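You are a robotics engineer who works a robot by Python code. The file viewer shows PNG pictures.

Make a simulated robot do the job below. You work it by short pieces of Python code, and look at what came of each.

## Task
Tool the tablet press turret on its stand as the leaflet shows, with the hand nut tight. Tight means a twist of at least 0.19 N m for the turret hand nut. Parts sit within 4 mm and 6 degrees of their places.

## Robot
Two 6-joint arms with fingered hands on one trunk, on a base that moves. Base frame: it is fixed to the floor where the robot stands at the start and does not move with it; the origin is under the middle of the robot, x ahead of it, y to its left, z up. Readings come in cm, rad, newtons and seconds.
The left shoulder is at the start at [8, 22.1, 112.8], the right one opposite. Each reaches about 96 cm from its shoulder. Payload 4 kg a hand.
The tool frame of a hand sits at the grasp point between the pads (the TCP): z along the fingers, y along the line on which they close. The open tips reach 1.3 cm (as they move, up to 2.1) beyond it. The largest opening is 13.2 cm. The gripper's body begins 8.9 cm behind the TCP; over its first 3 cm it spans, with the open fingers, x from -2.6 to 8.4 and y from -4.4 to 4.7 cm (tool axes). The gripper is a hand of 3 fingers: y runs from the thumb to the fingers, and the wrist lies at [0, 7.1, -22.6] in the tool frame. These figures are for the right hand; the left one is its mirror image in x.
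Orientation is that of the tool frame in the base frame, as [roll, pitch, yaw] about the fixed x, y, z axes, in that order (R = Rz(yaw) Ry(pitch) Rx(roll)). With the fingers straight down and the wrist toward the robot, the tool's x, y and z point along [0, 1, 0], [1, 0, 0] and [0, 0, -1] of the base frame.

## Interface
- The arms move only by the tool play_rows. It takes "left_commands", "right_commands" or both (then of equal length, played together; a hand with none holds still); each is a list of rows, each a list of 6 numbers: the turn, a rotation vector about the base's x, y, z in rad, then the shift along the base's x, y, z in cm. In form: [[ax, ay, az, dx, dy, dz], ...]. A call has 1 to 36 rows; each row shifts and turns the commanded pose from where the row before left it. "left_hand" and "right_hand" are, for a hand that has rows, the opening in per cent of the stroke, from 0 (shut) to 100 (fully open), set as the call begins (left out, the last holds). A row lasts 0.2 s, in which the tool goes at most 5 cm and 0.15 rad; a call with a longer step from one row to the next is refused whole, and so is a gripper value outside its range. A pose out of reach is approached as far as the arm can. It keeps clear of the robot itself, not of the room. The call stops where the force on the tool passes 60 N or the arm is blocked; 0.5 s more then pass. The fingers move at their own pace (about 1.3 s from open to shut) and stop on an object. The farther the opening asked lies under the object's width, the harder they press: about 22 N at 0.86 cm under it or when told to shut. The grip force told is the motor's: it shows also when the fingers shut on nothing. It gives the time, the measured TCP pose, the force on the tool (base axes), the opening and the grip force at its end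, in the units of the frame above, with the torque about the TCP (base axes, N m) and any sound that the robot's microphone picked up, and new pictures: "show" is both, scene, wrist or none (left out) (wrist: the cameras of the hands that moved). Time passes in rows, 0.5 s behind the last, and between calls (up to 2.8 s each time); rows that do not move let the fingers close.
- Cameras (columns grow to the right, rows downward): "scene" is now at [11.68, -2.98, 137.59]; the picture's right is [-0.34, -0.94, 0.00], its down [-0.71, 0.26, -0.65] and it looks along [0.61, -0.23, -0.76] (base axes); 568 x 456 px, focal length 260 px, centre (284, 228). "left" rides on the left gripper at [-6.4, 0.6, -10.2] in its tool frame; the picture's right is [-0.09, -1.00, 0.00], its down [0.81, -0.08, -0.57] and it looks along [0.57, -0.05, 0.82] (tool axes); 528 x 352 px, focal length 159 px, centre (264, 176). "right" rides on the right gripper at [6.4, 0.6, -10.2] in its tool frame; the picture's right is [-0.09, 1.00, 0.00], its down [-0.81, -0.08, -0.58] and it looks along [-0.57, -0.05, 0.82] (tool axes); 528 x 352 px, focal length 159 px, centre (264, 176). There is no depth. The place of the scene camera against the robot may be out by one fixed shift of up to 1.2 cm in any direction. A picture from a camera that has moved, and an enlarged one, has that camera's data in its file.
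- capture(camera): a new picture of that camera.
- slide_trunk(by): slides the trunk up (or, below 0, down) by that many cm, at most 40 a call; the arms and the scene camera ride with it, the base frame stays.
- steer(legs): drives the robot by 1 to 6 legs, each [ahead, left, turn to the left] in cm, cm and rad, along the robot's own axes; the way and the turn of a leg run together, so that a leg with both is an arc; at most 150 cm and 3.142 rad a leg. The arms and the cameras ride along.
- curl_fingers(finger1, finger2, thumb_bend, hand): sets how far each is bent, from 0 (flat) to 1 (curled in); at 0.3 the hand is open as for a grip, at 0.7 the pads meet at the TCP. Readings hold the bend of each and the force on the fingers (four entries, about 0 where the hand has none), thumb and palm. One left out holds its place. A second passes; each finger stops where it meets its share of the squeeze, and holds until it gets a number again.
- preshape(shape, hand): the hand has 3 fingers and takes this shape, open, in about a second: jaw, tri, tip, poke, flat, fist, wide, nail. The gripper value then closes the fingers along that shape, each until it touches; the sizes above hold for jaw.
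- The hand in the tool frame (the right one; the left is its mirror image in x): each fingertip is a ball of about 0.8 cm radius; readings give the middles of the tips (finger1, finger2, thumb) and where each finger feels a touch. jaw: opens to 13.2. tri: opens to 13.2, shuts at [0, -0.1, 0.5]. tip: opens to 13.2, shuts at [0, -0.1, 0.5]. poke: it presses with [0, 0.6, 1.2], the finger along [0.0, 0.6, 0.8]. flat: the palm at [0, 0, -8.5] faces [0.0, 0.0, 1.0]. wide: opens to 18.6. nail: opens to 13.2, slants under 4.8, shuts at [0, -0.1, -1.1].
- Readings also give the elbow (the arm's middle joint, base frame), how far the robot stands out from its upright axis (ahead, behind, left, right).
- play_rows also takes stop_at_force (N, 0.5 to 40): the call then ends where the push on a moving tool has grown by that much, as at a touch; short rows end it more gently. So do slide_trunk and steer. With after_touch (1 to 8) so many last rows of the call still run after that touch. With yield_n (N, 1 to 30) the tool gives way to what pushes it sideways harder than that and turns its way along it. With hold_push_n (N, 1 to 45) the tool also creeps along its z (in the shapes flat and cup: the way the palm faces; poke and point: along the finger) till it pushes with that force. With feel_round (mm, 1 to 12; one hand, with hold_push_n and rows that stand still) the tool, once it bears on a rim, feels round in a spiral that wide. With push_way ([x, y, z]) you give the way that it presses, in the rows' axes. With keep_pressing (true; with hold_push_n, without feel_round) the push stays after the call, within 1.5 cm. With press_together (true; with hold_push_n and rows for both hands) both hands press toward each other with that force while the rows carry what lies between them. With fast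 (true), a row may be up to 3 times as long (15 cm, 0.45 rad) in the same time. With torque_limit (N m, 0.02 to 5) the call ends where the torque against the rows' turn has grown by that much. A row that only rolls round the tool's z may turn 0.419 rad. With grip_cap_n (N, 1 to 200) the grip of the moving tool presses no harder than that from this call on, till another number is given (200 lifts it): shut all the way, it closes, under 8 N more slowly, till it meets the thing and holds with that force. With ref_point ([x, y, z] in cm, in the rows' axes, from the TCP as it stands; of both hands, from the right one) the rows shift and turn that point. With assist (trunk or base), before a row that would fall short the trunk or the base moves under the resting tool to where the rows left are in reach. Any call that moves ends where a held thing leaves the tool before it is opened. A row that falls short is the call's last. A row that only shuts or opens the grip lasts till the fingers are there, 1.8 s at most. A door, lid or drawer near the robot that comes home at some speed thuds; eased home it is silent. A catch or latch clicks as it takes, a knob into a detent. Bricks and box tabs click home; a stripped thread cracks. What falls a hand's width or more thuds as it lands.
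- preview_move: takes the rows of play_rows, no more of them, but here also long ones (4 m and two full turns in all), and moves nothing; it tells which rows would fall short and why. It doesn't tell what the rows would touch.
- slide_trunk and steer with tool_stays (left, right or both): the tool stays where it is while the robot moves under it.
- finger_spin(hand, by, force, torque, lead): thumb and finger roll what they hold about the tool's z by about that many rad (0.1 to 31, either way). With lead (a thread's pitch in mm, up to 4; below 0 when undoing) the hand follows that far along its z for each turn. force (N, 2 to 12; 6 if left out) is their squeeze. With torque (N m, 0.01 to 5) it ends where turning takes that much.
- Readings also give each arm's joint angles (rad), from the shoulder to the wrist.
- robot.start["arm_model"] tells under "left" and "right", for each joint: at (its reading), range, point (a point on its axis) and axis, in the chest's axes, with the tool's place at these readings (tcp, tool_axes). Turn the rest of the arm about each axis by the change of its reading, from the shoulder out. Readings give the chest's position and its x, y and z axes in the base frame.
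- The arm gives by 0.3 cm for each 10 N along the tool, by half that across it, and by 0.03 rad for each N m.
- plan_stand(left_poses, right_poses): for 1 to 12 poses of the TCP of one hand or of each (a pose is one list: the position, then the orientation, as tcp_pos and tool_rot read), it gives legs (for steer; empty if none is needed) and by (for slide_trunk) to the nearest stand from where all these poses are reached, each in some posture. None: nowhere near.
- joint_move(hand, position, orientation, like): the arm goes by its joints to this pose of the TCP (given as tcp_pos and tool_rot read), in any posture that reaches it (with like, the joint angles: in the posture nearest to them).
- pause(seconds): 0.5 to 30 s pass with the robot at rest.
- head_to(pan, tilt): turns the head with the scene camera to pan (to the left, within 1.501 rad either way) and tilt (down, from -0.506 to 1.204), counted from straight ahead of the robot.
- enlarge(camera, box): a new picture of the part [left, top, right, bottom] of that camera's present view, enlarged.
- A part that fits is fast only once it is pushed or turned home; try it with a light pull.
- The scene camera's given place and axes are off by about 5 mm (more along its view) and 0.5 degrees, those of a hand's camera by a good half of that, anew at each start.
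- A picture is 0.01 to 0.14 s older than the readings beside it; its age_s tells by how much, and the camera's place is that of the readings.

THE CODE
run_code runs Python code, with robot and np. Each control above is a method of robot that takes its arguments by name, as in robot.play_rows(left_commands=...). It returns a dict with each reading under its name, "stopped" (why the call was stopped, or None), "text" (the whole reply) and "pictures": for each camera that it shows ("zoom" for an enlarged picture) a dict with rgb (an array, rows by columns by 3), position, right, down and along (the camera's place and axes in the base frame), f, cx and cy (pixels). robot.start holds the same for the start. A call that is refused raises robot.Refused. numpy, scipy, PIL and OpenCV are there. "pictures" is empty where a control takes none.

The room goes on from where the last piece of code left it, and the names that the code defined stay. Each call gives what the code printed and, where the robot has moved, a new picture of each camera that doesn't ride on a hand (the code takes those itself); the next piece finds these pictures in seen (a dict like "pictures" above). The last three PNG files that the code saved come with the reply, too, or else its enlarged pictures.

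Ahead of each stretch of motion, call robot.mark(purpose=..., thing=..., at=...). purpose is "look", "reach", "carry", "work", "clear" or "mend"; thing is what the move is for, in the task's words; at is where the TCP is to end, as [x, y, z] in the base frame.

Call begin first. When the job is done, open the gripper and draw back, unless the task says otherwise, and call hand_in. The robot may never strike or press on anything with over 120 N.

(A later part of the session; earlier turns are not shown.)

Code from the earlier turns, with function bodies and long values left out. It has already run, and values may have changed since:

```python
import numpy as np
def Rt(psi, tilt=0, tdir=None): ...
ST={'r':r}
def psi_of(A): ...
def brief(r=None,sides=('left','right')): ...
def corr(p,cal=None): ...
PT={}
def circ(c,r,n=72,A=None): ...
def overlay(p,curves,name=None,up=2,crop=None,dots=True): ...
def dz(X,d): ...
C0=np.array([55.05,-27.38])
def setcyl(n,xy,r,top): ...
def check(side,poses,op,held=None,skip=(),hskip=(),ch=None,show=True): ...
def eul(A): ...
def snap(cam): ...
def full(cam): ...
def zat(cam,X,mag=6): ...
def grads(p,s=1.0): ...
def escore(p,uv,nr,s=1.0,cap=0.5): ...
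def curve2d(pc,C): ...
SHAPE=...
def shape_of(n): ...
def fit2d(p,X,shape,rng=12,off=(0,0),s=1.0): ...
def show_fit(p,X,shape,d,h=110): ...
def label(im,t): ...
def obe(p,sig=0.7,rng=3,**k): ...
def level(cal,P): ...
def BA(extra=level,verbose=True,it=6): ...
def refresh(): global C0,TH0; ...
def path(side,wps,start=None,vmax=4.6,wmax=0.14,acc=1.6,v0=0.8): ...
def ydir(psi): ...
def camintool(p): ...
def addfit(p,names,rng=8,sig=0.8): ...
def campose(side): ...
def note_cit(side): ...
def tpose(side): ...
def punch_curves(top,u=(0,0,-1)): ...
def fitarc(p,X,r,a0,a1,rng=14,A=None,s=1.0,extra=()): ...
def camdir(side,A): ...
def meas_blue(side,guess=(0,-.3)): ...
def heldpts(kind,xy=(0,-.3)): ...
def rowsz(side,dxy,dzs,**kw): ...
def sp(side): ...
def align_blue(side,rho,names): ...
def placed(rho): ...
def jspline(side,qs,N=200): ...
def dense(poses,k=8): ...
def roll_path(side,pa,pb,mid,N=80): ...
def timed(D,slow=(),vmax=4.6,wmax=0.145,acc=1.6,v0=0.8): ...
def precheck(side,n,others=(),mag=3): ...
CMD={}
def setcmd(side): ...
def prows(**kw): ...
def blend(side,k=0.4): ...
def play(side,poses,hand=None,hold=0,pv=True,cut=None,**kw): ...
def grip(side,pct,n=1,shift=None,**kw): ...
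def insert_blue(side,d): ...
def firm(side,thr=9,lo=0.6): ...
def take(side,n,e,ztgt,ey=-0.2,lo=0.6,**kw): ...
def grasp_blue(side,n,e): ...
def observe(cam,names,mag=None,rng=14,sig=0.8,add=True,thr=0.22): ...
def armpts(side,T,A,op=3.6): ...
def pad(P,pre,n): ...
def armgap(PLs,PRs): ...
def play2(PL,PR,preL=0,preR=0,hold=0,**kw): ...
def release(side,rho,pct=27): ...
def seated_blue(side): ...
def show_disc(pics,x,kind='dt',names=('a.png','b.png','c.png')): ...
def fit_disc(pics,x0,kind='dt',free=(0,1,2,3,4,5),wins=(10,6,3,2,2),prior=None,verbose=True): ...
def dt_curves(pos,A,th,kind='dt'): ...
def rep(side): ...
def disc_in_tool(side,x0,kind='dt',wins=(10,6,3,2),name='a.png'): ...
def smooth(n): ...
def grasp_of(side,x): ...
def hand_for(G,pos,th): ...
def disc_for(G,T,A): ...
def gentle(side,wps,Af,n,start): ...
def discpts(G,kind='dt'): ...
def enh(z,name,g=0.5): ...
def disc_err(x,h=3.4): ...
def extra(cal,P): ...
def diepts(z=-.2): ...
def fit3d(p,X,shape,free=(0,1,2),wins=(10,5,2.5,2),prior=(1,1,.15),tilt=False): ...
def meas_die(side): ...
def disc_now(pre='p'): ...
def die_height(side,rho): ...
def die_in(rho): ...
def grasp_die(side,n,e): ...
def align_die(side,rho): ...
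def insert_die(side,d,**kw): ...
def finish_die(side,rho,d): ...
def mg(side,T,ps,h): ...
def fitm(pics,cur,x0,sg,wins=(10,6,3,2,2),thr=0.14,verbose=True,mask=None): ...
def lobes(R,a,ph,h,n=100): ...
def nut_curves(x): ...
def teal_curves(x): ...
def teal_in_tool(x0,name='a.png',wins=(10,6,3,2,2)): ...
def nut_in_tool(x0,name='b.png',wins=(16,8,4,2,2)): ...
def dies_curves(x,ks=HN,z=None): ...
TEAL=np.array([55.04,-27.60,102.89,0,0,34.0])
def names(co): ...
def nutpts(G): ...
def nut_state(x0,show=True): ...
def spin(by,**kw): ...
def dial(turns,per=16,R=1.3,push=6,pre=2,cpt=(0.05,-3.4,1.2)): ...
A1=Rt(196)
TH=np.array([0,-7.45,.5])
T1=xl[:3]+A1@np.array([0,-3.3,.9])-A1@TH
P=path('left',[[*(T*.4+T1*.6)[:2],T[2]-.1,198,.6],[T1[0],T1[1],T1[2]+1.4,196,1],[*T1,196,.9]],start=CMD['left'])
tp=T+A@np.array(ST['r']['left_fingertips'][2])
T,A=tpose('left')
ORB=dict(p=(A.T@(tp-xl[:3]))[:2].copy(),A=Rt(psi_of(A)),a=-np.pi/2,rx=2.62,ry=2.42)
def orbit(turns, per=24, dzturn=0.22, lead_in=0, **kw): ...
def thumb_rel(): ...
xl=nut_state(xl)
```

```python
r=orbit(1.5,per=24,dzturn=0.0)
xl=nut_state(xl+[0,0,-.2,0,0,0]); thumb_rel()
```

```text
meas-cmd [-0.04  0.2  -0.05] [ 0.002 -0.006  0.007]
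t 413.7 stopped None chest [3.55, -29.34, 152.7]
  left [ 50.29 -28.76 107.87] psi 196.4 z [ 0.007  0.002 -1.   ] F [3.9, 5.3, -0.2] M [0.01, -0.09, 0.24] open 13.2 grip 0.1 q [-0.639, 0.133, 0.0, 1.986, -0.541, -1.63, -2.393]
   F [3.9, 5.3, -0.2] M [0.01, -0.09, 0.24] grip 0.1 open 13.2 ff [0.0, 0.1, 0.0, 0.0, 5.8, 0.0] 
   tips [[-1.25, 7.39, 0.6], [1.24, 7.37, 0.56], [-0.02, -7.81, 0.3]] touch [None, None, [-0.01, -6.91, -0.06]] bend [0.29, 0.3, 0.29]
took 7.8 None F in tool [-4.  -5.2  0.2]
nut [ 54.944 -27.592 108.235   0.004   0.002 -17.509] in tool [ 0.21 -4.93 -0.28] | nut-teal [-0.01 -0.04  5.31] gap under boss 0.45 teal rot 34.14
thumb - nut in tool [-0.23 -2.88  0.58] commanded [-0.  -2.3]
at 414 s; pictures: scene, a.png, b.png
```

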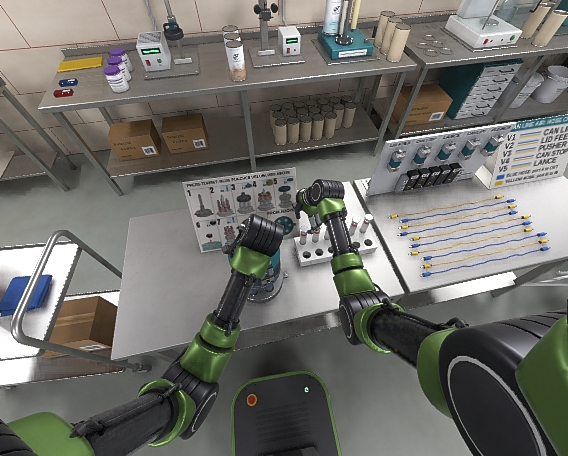

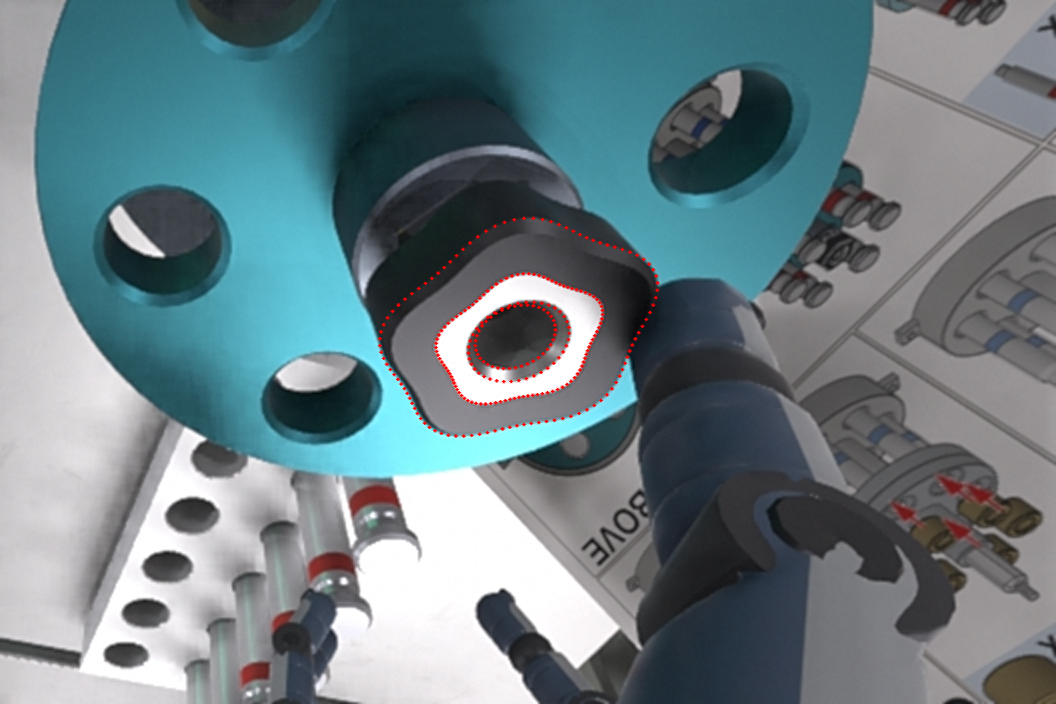

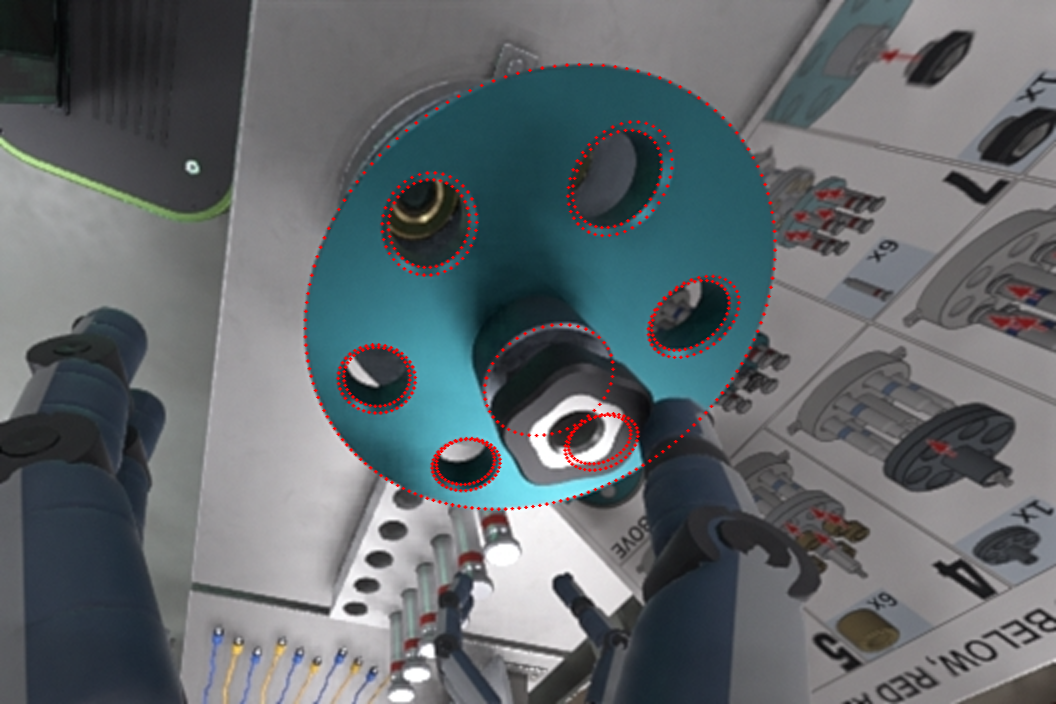

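```python
ORB.update(rx=2.52,ry=2.27)
r=orbit(2,per=18,dzturn=0.25)
xl=nut_state(xl+[0,0,-.33,0,0,0]); thumb_rel()
```

```text
meas-cmd [0.11 0.13 0.04] [-0.001 -0.008  0.008]
t 421.6 stopped None chest [3.5, -29.35, 152.67]
  left [ 50.21 -29.08 107.6 ] psi 196.4 z [ 0.007 -0.    -1.   ] F [4.8, 4.8, 2.1] M [0.01, -0.13, 0.2] open 13.21 grip 0.0 q [-0.644, 0.126, 0.0, 1.983, -0.545, -1.621, -2.384]
   F [4.8, 4.8, 2.1] M [0.01, -0.13, 0.2] grip 0.0 open 13.21 ff [0.0, 0.0, 0.1, 0.0, 6.1, 0.1] 
   tips [[-1.25, 7.39, 0.6], [1.24, 7.37, 0.56], [-0.03, -7.98, 0.24]] touch [None, None, [0.05, -7.05, -0.21]] bend [0.29, 0.3, 0.26]
took 7.9 None F in tool [-3.3 -5.9 -2.1]
nut [ 55.164 -27.551 107.969   0.008  -0.    -21.497] in tool [ 0.12 -5.06 -0.42] | nut-teal [-0.02 -0.01  5.08] gap under boss 0.22 teal rot 34.14
thumb - nut in tool [-0.15 -2.92  0.66] commanded [-0.   -2.27]
at 422 s; pictures: scene, a.png, b.png
```

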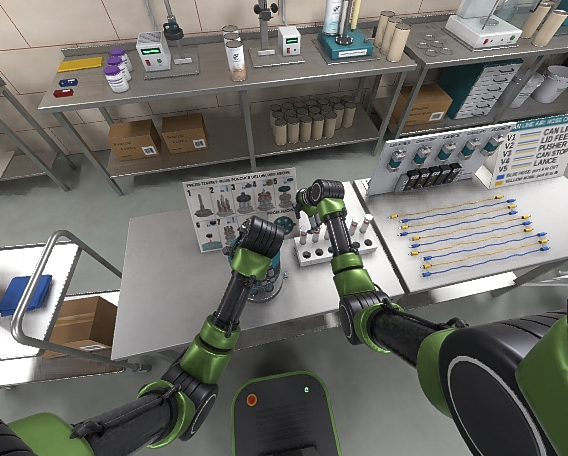

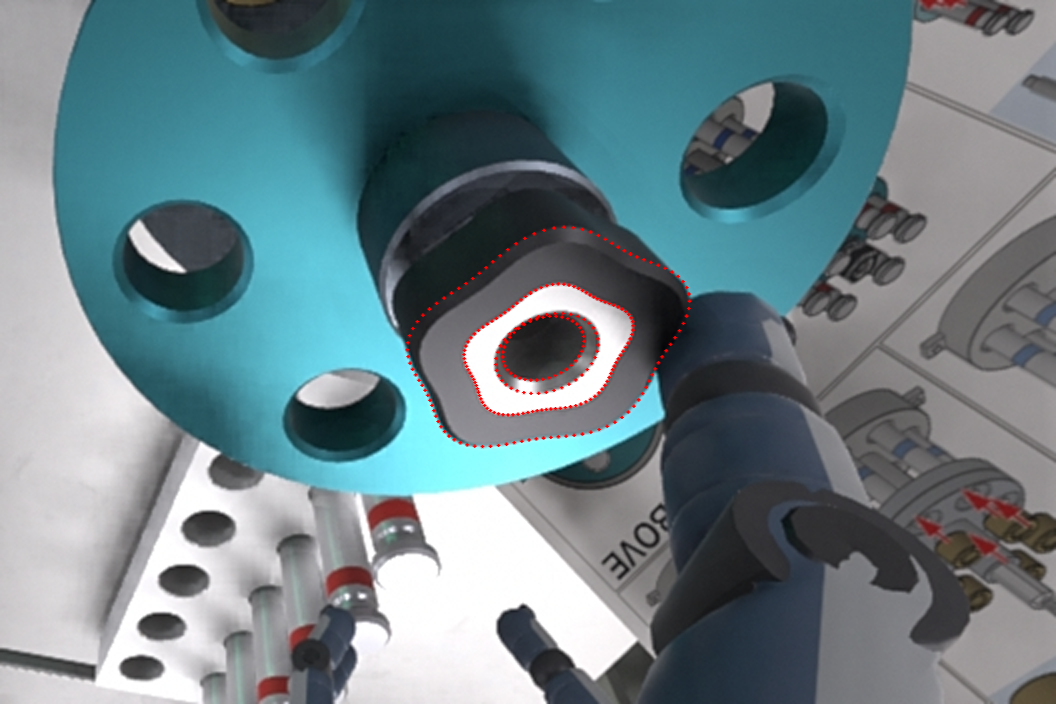

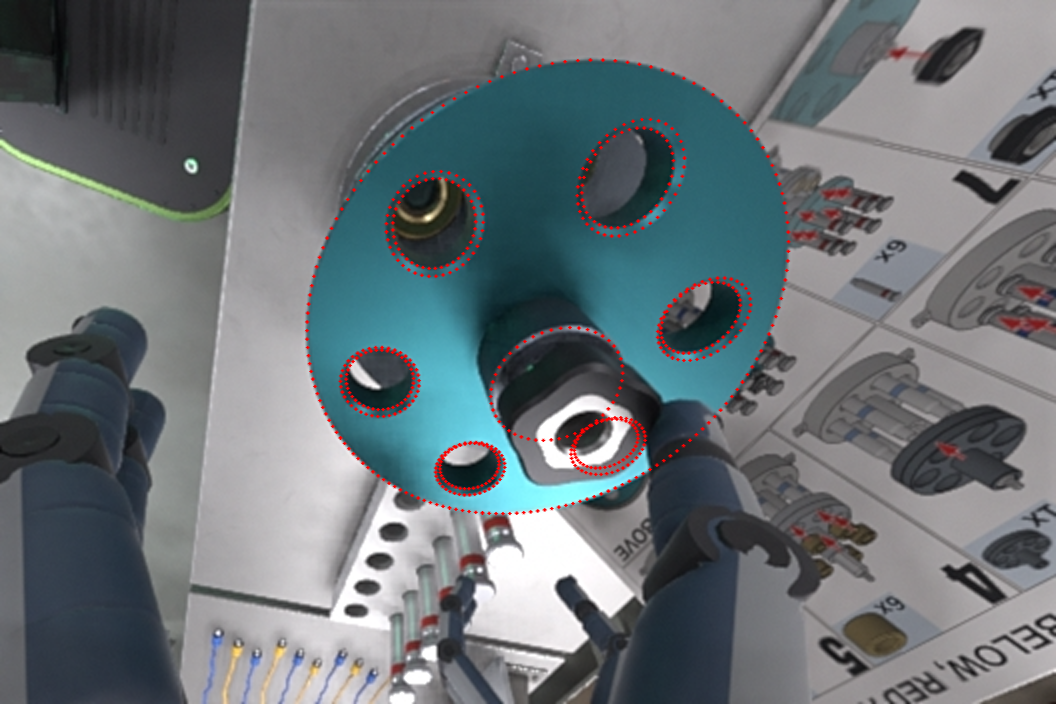

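```python
ORB.update(rx=2.48,ry=2.22)
r=orbit(1,per=24,dzturn=0.25)
xl=nut_state(xl+[0,0,-.15,0,0,0]); thumb_rel()
```

```text
meas-cmd [0.12 0.29 0.22] [ 0.002 -0.007  0.022]
t 427.0 stopped None chest [3.56, -29.42, 152.73]
  left [ 50.17 -28.71 107.27] psi 197.4 z [ 0.007  0.001 -1.   ] F [2.3, 9.5, 3.2] M [0.0, -0.15, 0.57] open 13.21 grip 0.0 q [-0.642, 0.12, 0.0, 1.983, -0.553, -1.623, -2.37]
   F [2.3, 9.5, 3.2] M [0.0, -0.15, 0.57] grip 0.0 open 13.21 ff [0.0, 0.0, 0.0, 0.1, 8.6, 0.0] 
   tips [[-1.25, 7.39, 0.6], [1.24, 7.37, 0.56], [-0.03, -7.98, 0.24]] touch [None, None, [0.21, -7.27, -0.44]] bend [0.29, 0.3, 0.28]
took 5.4 None F in tool [-8.5 -4.8 -3.2]
nut [ 55.118 -27.562 108.017   0.199   0.144 -36.714] in tool [ 0.34 -5.   -0.54] | nut-teal [-0.06  0.05  4.97] gap under boss 0.11 teal rot 33.93
thumb - nut in tool [-0.37 -2.98  0.78] commanded [-0.   -2.22]
at 427 s; pictures: scene, a.png, b.png
```

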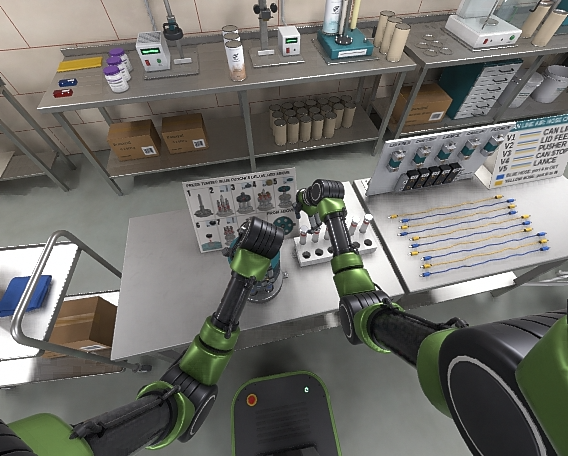

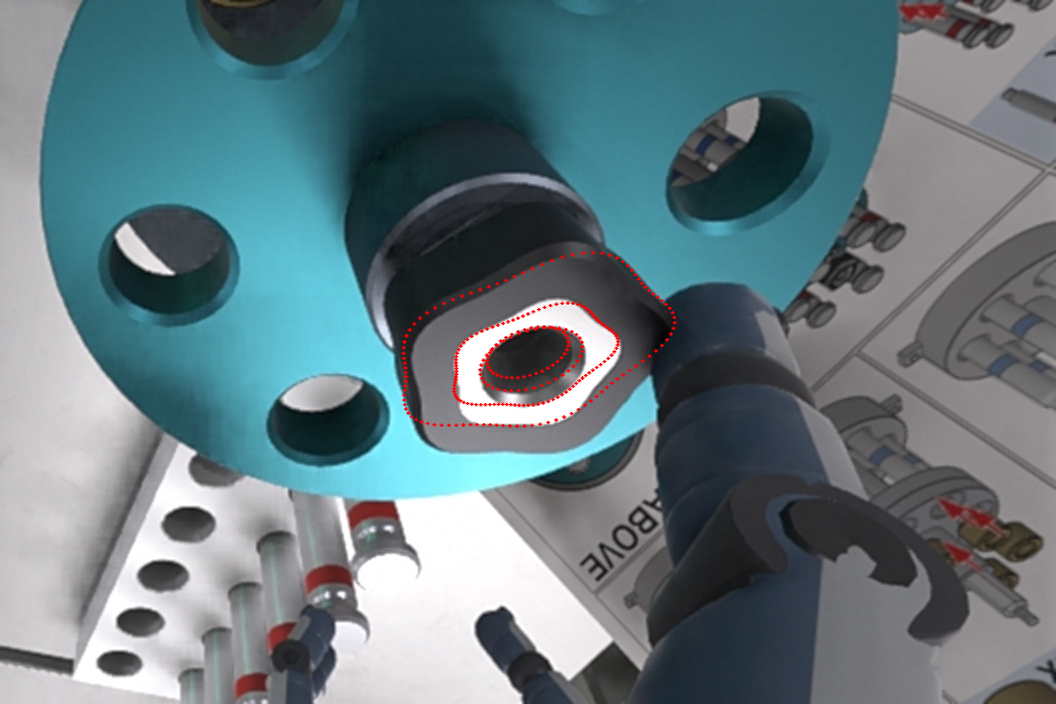

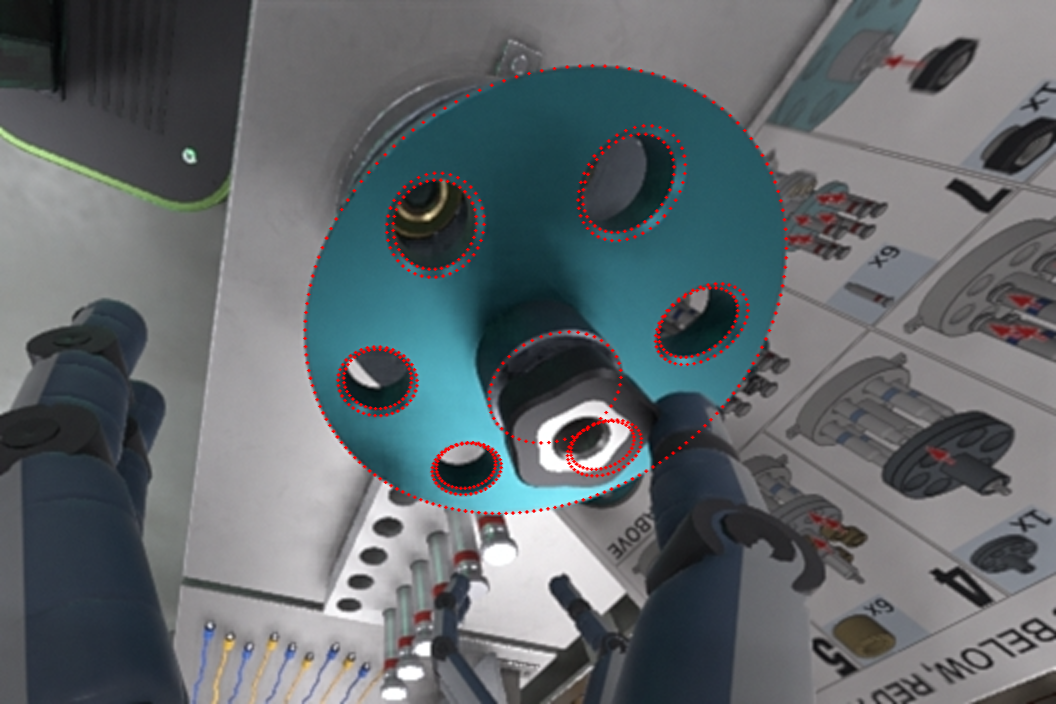

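```python
def nut_state(x0=None):
    T,A=tpose('left'); Z2=zat('left',TEAL[:3],1.4); xt_=fitm([Z2],teal_curves,TEAL,[.5,.5,.3,.005,.005,1],wins=(8,4,2,2),verbose=False); overlay(Z2,[np.concatenate(teal_curves(xt_))],'b.png')
    c=xt_[:3]+[0,0,5.0]; Z=zat('left',c,2.5); pc=corr(Z); best=[]
    for h in np.arange(-.3,.31,.1):
      for ph in np.arange(0,72,3):
        cs=[curve2d(pc,C) for C in nut_curves(np.r_[c+[0,0,h],0,0,ph])[:2]]; uv=np.concatenate([k[0] for k in cs]); nr=np.concatenate([k[1] for k in cs])
        best.append((escore(Z,uv[None]+np.arange(-3,3.1,1)[:,None,None]*nr[None],nr[None],1.5).max(0).mean(),ph,h))
    _,ph,h=max(best); x=fitm([Z],nut_curves,np.r_[c+[0,0,h],0,0,ph],[.1,.1,.3,0,0,10],wins=(6,4,2,2),verbose=False); overlay(Z,[np.concatenate(nut_curves(x))],'a.png')
    print('nut',x.round(3),'in tool',(A.T@(x[:3]-T)).round(2),'| nut-teal',(x[:3]-xt_[:3]).round(2),'teal rot %.2f'%xt_[5]); return x
xl=nut_state()
print((xl[5]+72*np.arange(5))%360)
```

```text
nut [ 55.171 -27.635 108.111   0.      0.     39.838] in tool [ 0.43 -5.03 -0.64] | nut-teal [-0.01 -0.02  5.07] teal rot 33.93
[ 39.83785776 111.83785776 183.83785776 255.83785776 327.83785776]
at 427 s; pictures: b.png, a.png
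```

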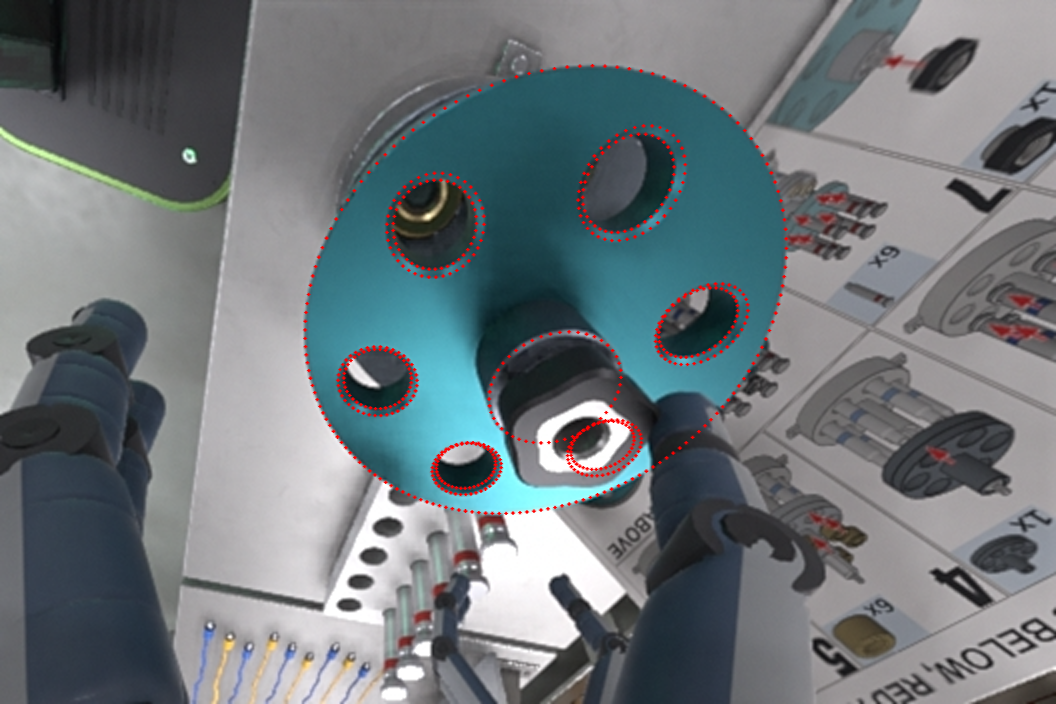

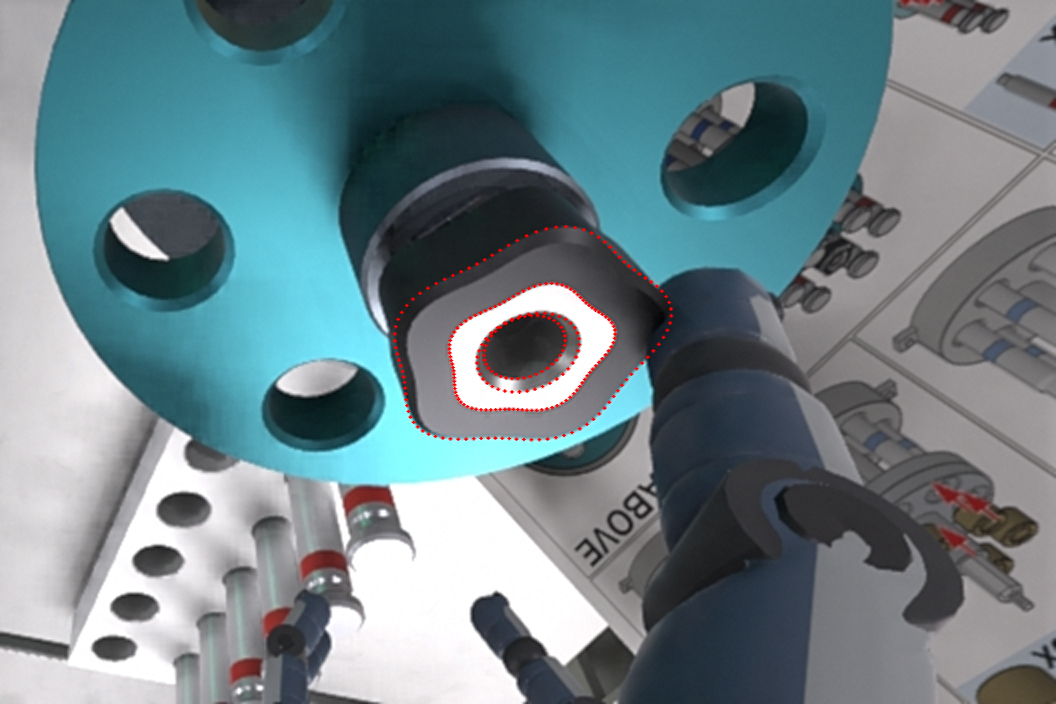

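```python
T,A=CMD['left']; Tn,An=tpose('left'); A1=Rt(216); T1=xl[:3]-A1@np.array([0,.15,-.25]); print(T,Tn,T1)
P=path('left',[[*(T+A@[-.2,-1.2,-.1]),198,1.2],[*T1,216,1.6]],start=CMD['left']); print(len(P))
play('left',P); xl=nut_state()
```

```text
[ 50.12282835 -29.01051814 107.22876342] [ 50.24643134 -28.72436926 107.44434619] [ 55.29234355 -27.54640285 107.86054547]
9
   meas-cmd [-0.13 -0.06 -0.12] [-0.001  0.003 -0.002]
t 429.1 stopped None chest [3.41, -29.42, 152.75]
  left [ 55.03 -27.57 107.85] psi 215.9 z [-0.004 -0.002 -1.   ] F [0.4, 0.3, 1.0] M [0.01, 0.01, 0.01] open 13.21 grip 0.1 q [-0.574, 0.265, 0.0, 1.805, -0.649, -1.731, -2.166]
nut [ 55.197 -27.65  107.906   0.      0.     40.017] in tool [ 0.05 -0.   -0.17] | nut-teal [-0.   -0.01  5.06] teal rot 34.07
at 429 s; pictures: scene, b.png, a.png
```

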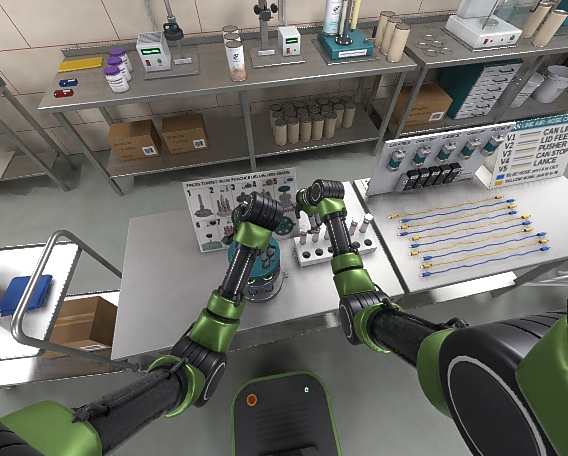

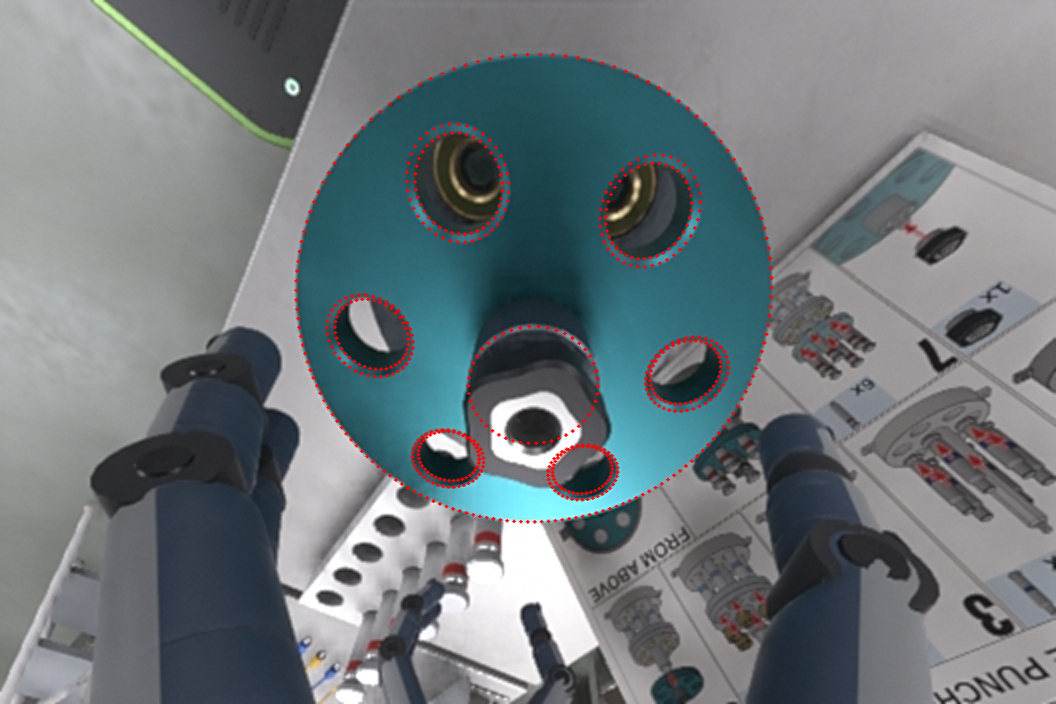

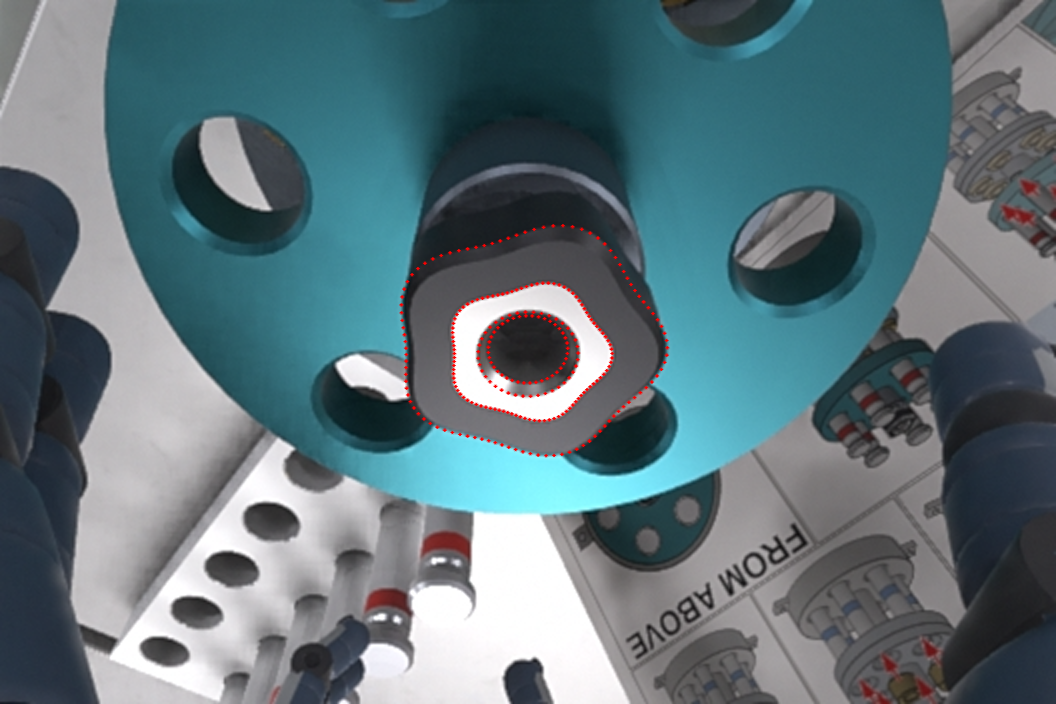

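```python
T,A=tpose('left')
r=grip('left',0,n=10,shift=A@np.array([0,-.12,.1]),grip_cap_n=200); rep('left'); firm('left',thr=9,lo=2.3)
xl=nut_state()
T,A=tpose('left'); ref=(xl[:3]-T)*[1,1,0]
r=prows(left_commands=[[0,0,-.04,0,0,0]]*16,ref_point=[float(v) for v in ref],torque_limit=0.3); brief(sides=['left']); rep('left'); print(r.get('sound'))
xl=nut_state()
```

```text
meas-cmd [-0.13  0.05 -0.06] [ 0.     0.003 -0.001]
t 431.9 stopped None chest [3.4, -29.41, 152.75]
  left [ 55.22 -27.36 107.82] psi 215.9 z [-0.003 -0.004 -1.   ] F [0.6, 0.5, -0.3] M [-0.02, -0.02, -0.01] open 5.98 grip 0.1 q [-0.571, 0.265, 0.0, 1.801, -0.648, -1.726, -2.168]
  tips [[-1.14, 3.99, 0.57], [1.2, 3.47, 0.5], [-0.01, -3.87, 0.4]] ff [0.0, 0.0, 0.1, 0.0, 0.0, 0.0]
   F [0.05, 0.21, 0.04] M [-0.02, -0.02, -0.01] grip 0.1 open 5.98 ff [0.0, 0.0, 0.1, 0.0, 0.0, 0.0] 
   tips [[-1.14, 3.99, 0.57], [1.2, 3.47, 0.5], [-0.01, -3.87, 0.4]] touch None bend [0.5, 0.54, 0.52]
   meas-cmd [-0.07  0.09 -0.05] [ 0.     0.003 -0.   ]
  wait [1.1, 0.6, 0.0, 0.1, 2.0, 0.0] 3.26
   meas-cmd [-0.08  0.09 -0.1 ] [-0.001  0.003  0.   ]
  wait [6.8, 6.9, 0.0, 0.1, 15.6, 0.1] 3.37
nut [ 55.083 -27.647 107.875   0.      0.     39.823] in tool [ 0.09  0.28 -0.26] | nut-teal [ 0.01 -0.01  5.05] teal rot 33.99
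t 435.0 stopped stopped in row 4 (left hand): the torque grew by the amount asked; the commanded pose is now the measured one chest [3.39, -29.38, 152.75]
  left [ 55.35 -27.29 107.74] psi 211.0 z [-0.001 -0.003 -1.   ] F [-0.7, 1.2, -0.4] M [-0.01, 0.01, 0.17] open 3.33 grip 21.7 q [-0.564, 0.251, 0.0, 1.82, -0.613, -1.682, -2.234]
   F [-0.7, 1.2, -0.4] M [-0.01, 0.01, 0.17] grip 21.7 open 3.33 ff [9.2, 11.3, 0.1, 0.1, 20.8, 0.0] 
   tips [[-1.22, 2.46, 0.55], [1.16, 2.63, 0.41], [0.02, -2.31, 0.39]] touch [[-0.98, 1.88, 0.47], [0.9, 2.07, 0.54], [0.1, -1.73, 0.4]] bend [0.6, 0.59, 0.61]
None
nut [ 54.981 -27.503 107.98    0.      0.     38.366] in tool [ 0.13  0.3  -0.27] | nut-teal [-0.01 -0.01  5.05] teal rot 33.96
at 435 s; pictures: scene, b.png, a.png
```

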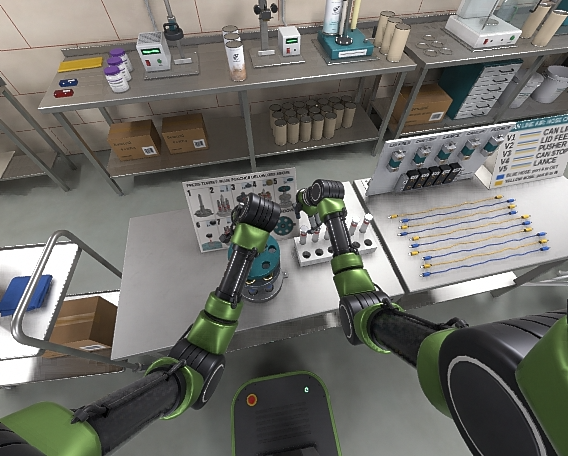

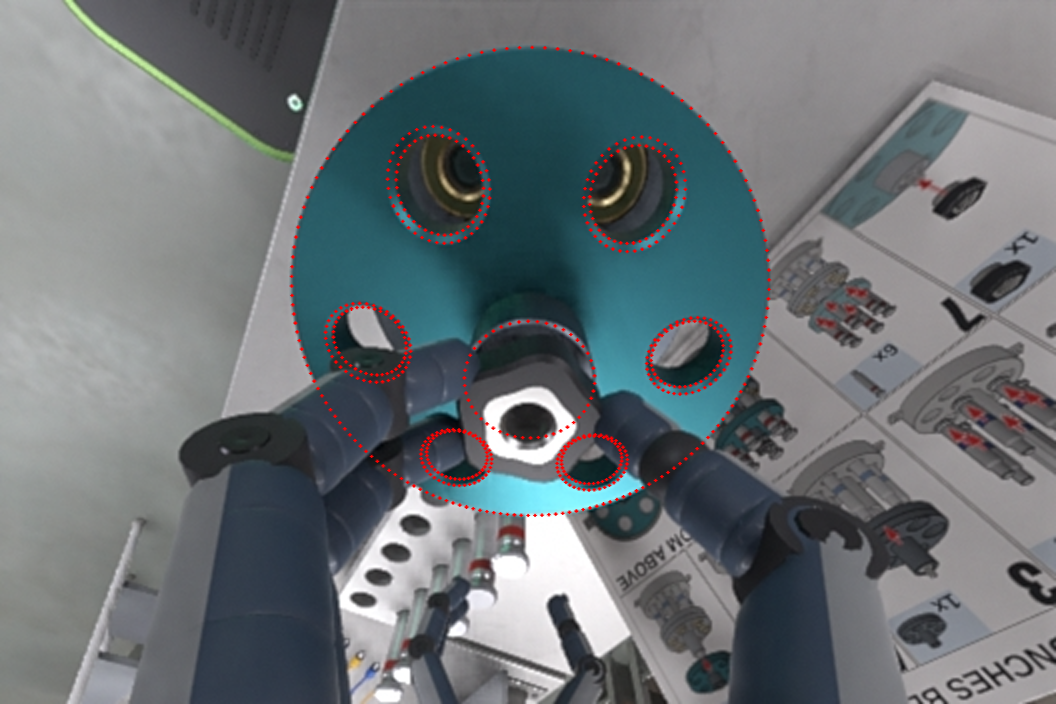

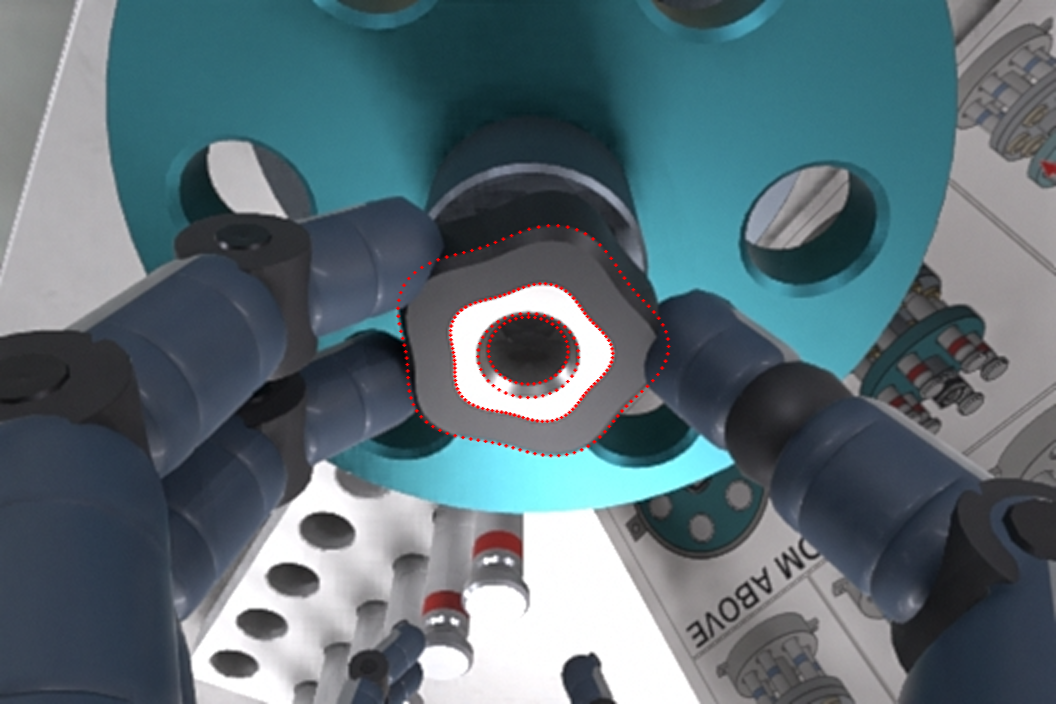

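```python
T,A=tpose('left'); ref=(xl[:3]-T)*[1,1,0]
r=prows(left_commands=[[0,0,-.012,0,0,0]]*5+[[0]*6]*3,ref_point=[float(v) for v in ref],torque_limit=0.25); brief(sides=['left']); rep('left'); print(r.get('sound'))
xl=nut_state()
```

```text
meas-cmd [ 0.1  -0.13 -0.04] [ 0.    -0.003  0.013]
t 437.4 stopped None chest [3.47, -29.36, 152.69]
  left [ 55.26 -27.39 107.72] psi 208.2 z [ 0.001 -0.001 -1.   ] F [2.0, 1.7, -0.1] M [-0.02, -0.02, 0.35] open 3.3 grip 22.1 q [-0.56, 0.241, 0.0, 1.834, -0.593, -1.658, -2.274]
   F [2.84, 2.77, -0.3] M [-0.02, -0.02, 0.35] grip 22.1 open 3.3 ff [7.9, 10.6, 0.1, 0.1, 23.4, 0.0] 
   tips [[-1.22, 2.46, 0.55], [1.16, 2.63, 0.41], [0.02, -2.31, 0.39]] touch [[-0.94, 1.92, 0.55], [1.08, 2.12, 0.52], [0.07, -1.82, 0.43]] bend [0.61, 0.59, 0.61]
None
nut [ 55.109 -27.659 107.937   0.      0.     37.811] in tool [ 0.17  0.28 -0.26] | nut-teal [-0.01 -0.02  5.05] teal rot 34.10
at 437 s; pictures: scene, b.png, a.png
```

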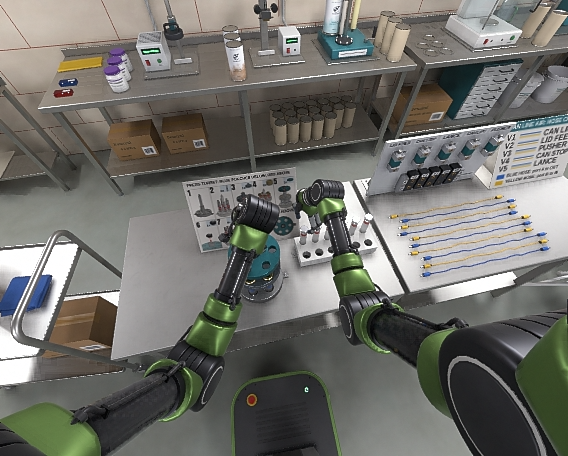

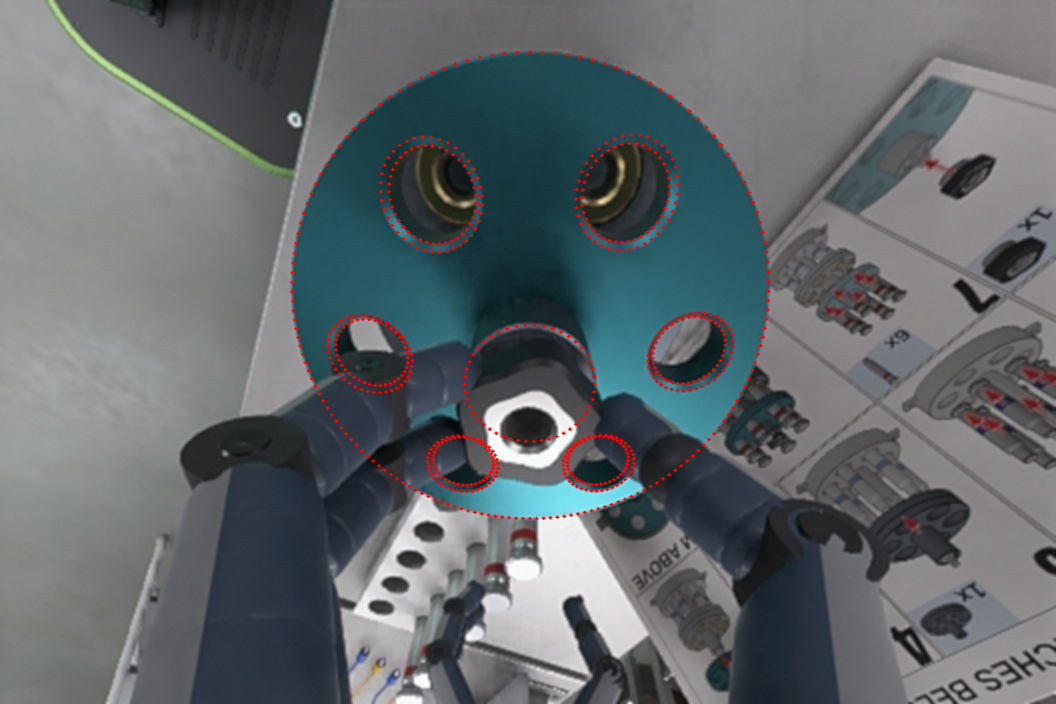

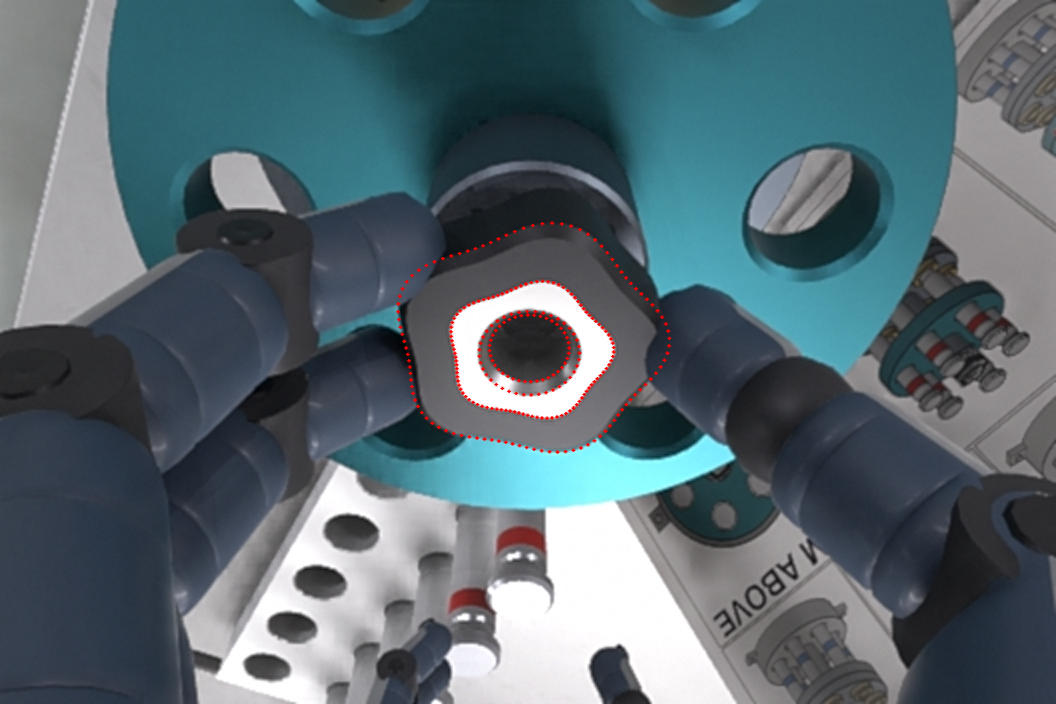

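```python
robot.mark(purpose="clear", thing="hand nut", at=[C0[0],C0[1],110.5])
r=grip('left',46,n=1); xl=nut_state(); setcyl('nut',C0,2.15,107.95)
e=precheck('right','r1',mag=3)
Zl=zat('left',PT['r1']+[0,0,-1.5],6); overlay(Zl,[np.concatenate([circ(dz(PT['r1'],h),r_,24) for h,r_ in SHAPE['r']])],'b.png')
Zs=zat('right',PT['r4']+[0,0,-1.5],6); overlay(Zs,[np.concatenate([circ(dz(PT['r4'],h),r_,24) for h,r_ in SHAPE['r']])],'c.png')
```

```text
meas-cmd [-0.03 -0.2  -0.09] [-0.001 -0.001 -0.005]
t 438.8 stopped None chest [3.36, -29.42, 152.67]
  left [ 55.08 -27.39 107.74] psi 207.4 z [-0.002 -0.001 -1.   ] F [-0.3, 0.9, 0.5] M [0.01, -0.02, 0.03] open 6.03 grip 0.0 q [-0.56, 0.241, 0.0, 1.836, -0.586, -1.651, -2.286]
  tips [[-1.27, 3.88, 0.52], [1.23, 3.79, 0.49], [-0.01, -3.97, 0.39]] ff [0.0, 0.0, 0.1, 0.1, 0.0, 0.0]
nut [ 55.044 -27.618 107.878   0.      0.     37.809] in tool [ 0.12  0.17 -0.25] | nut-teal [-0.01 -0.01  5.05] teal rot 34.06
tcp [ 67.56 -46.98  97.67] r1 in tool [-0.13  0.03  3.49] [[1.22, 3.67, 0.66], [-1.2, 3.67, 0.54], [0.01, -3.72, 0.34]]
at 439 s; pictures: scene, a.png, b.png, c.png
```

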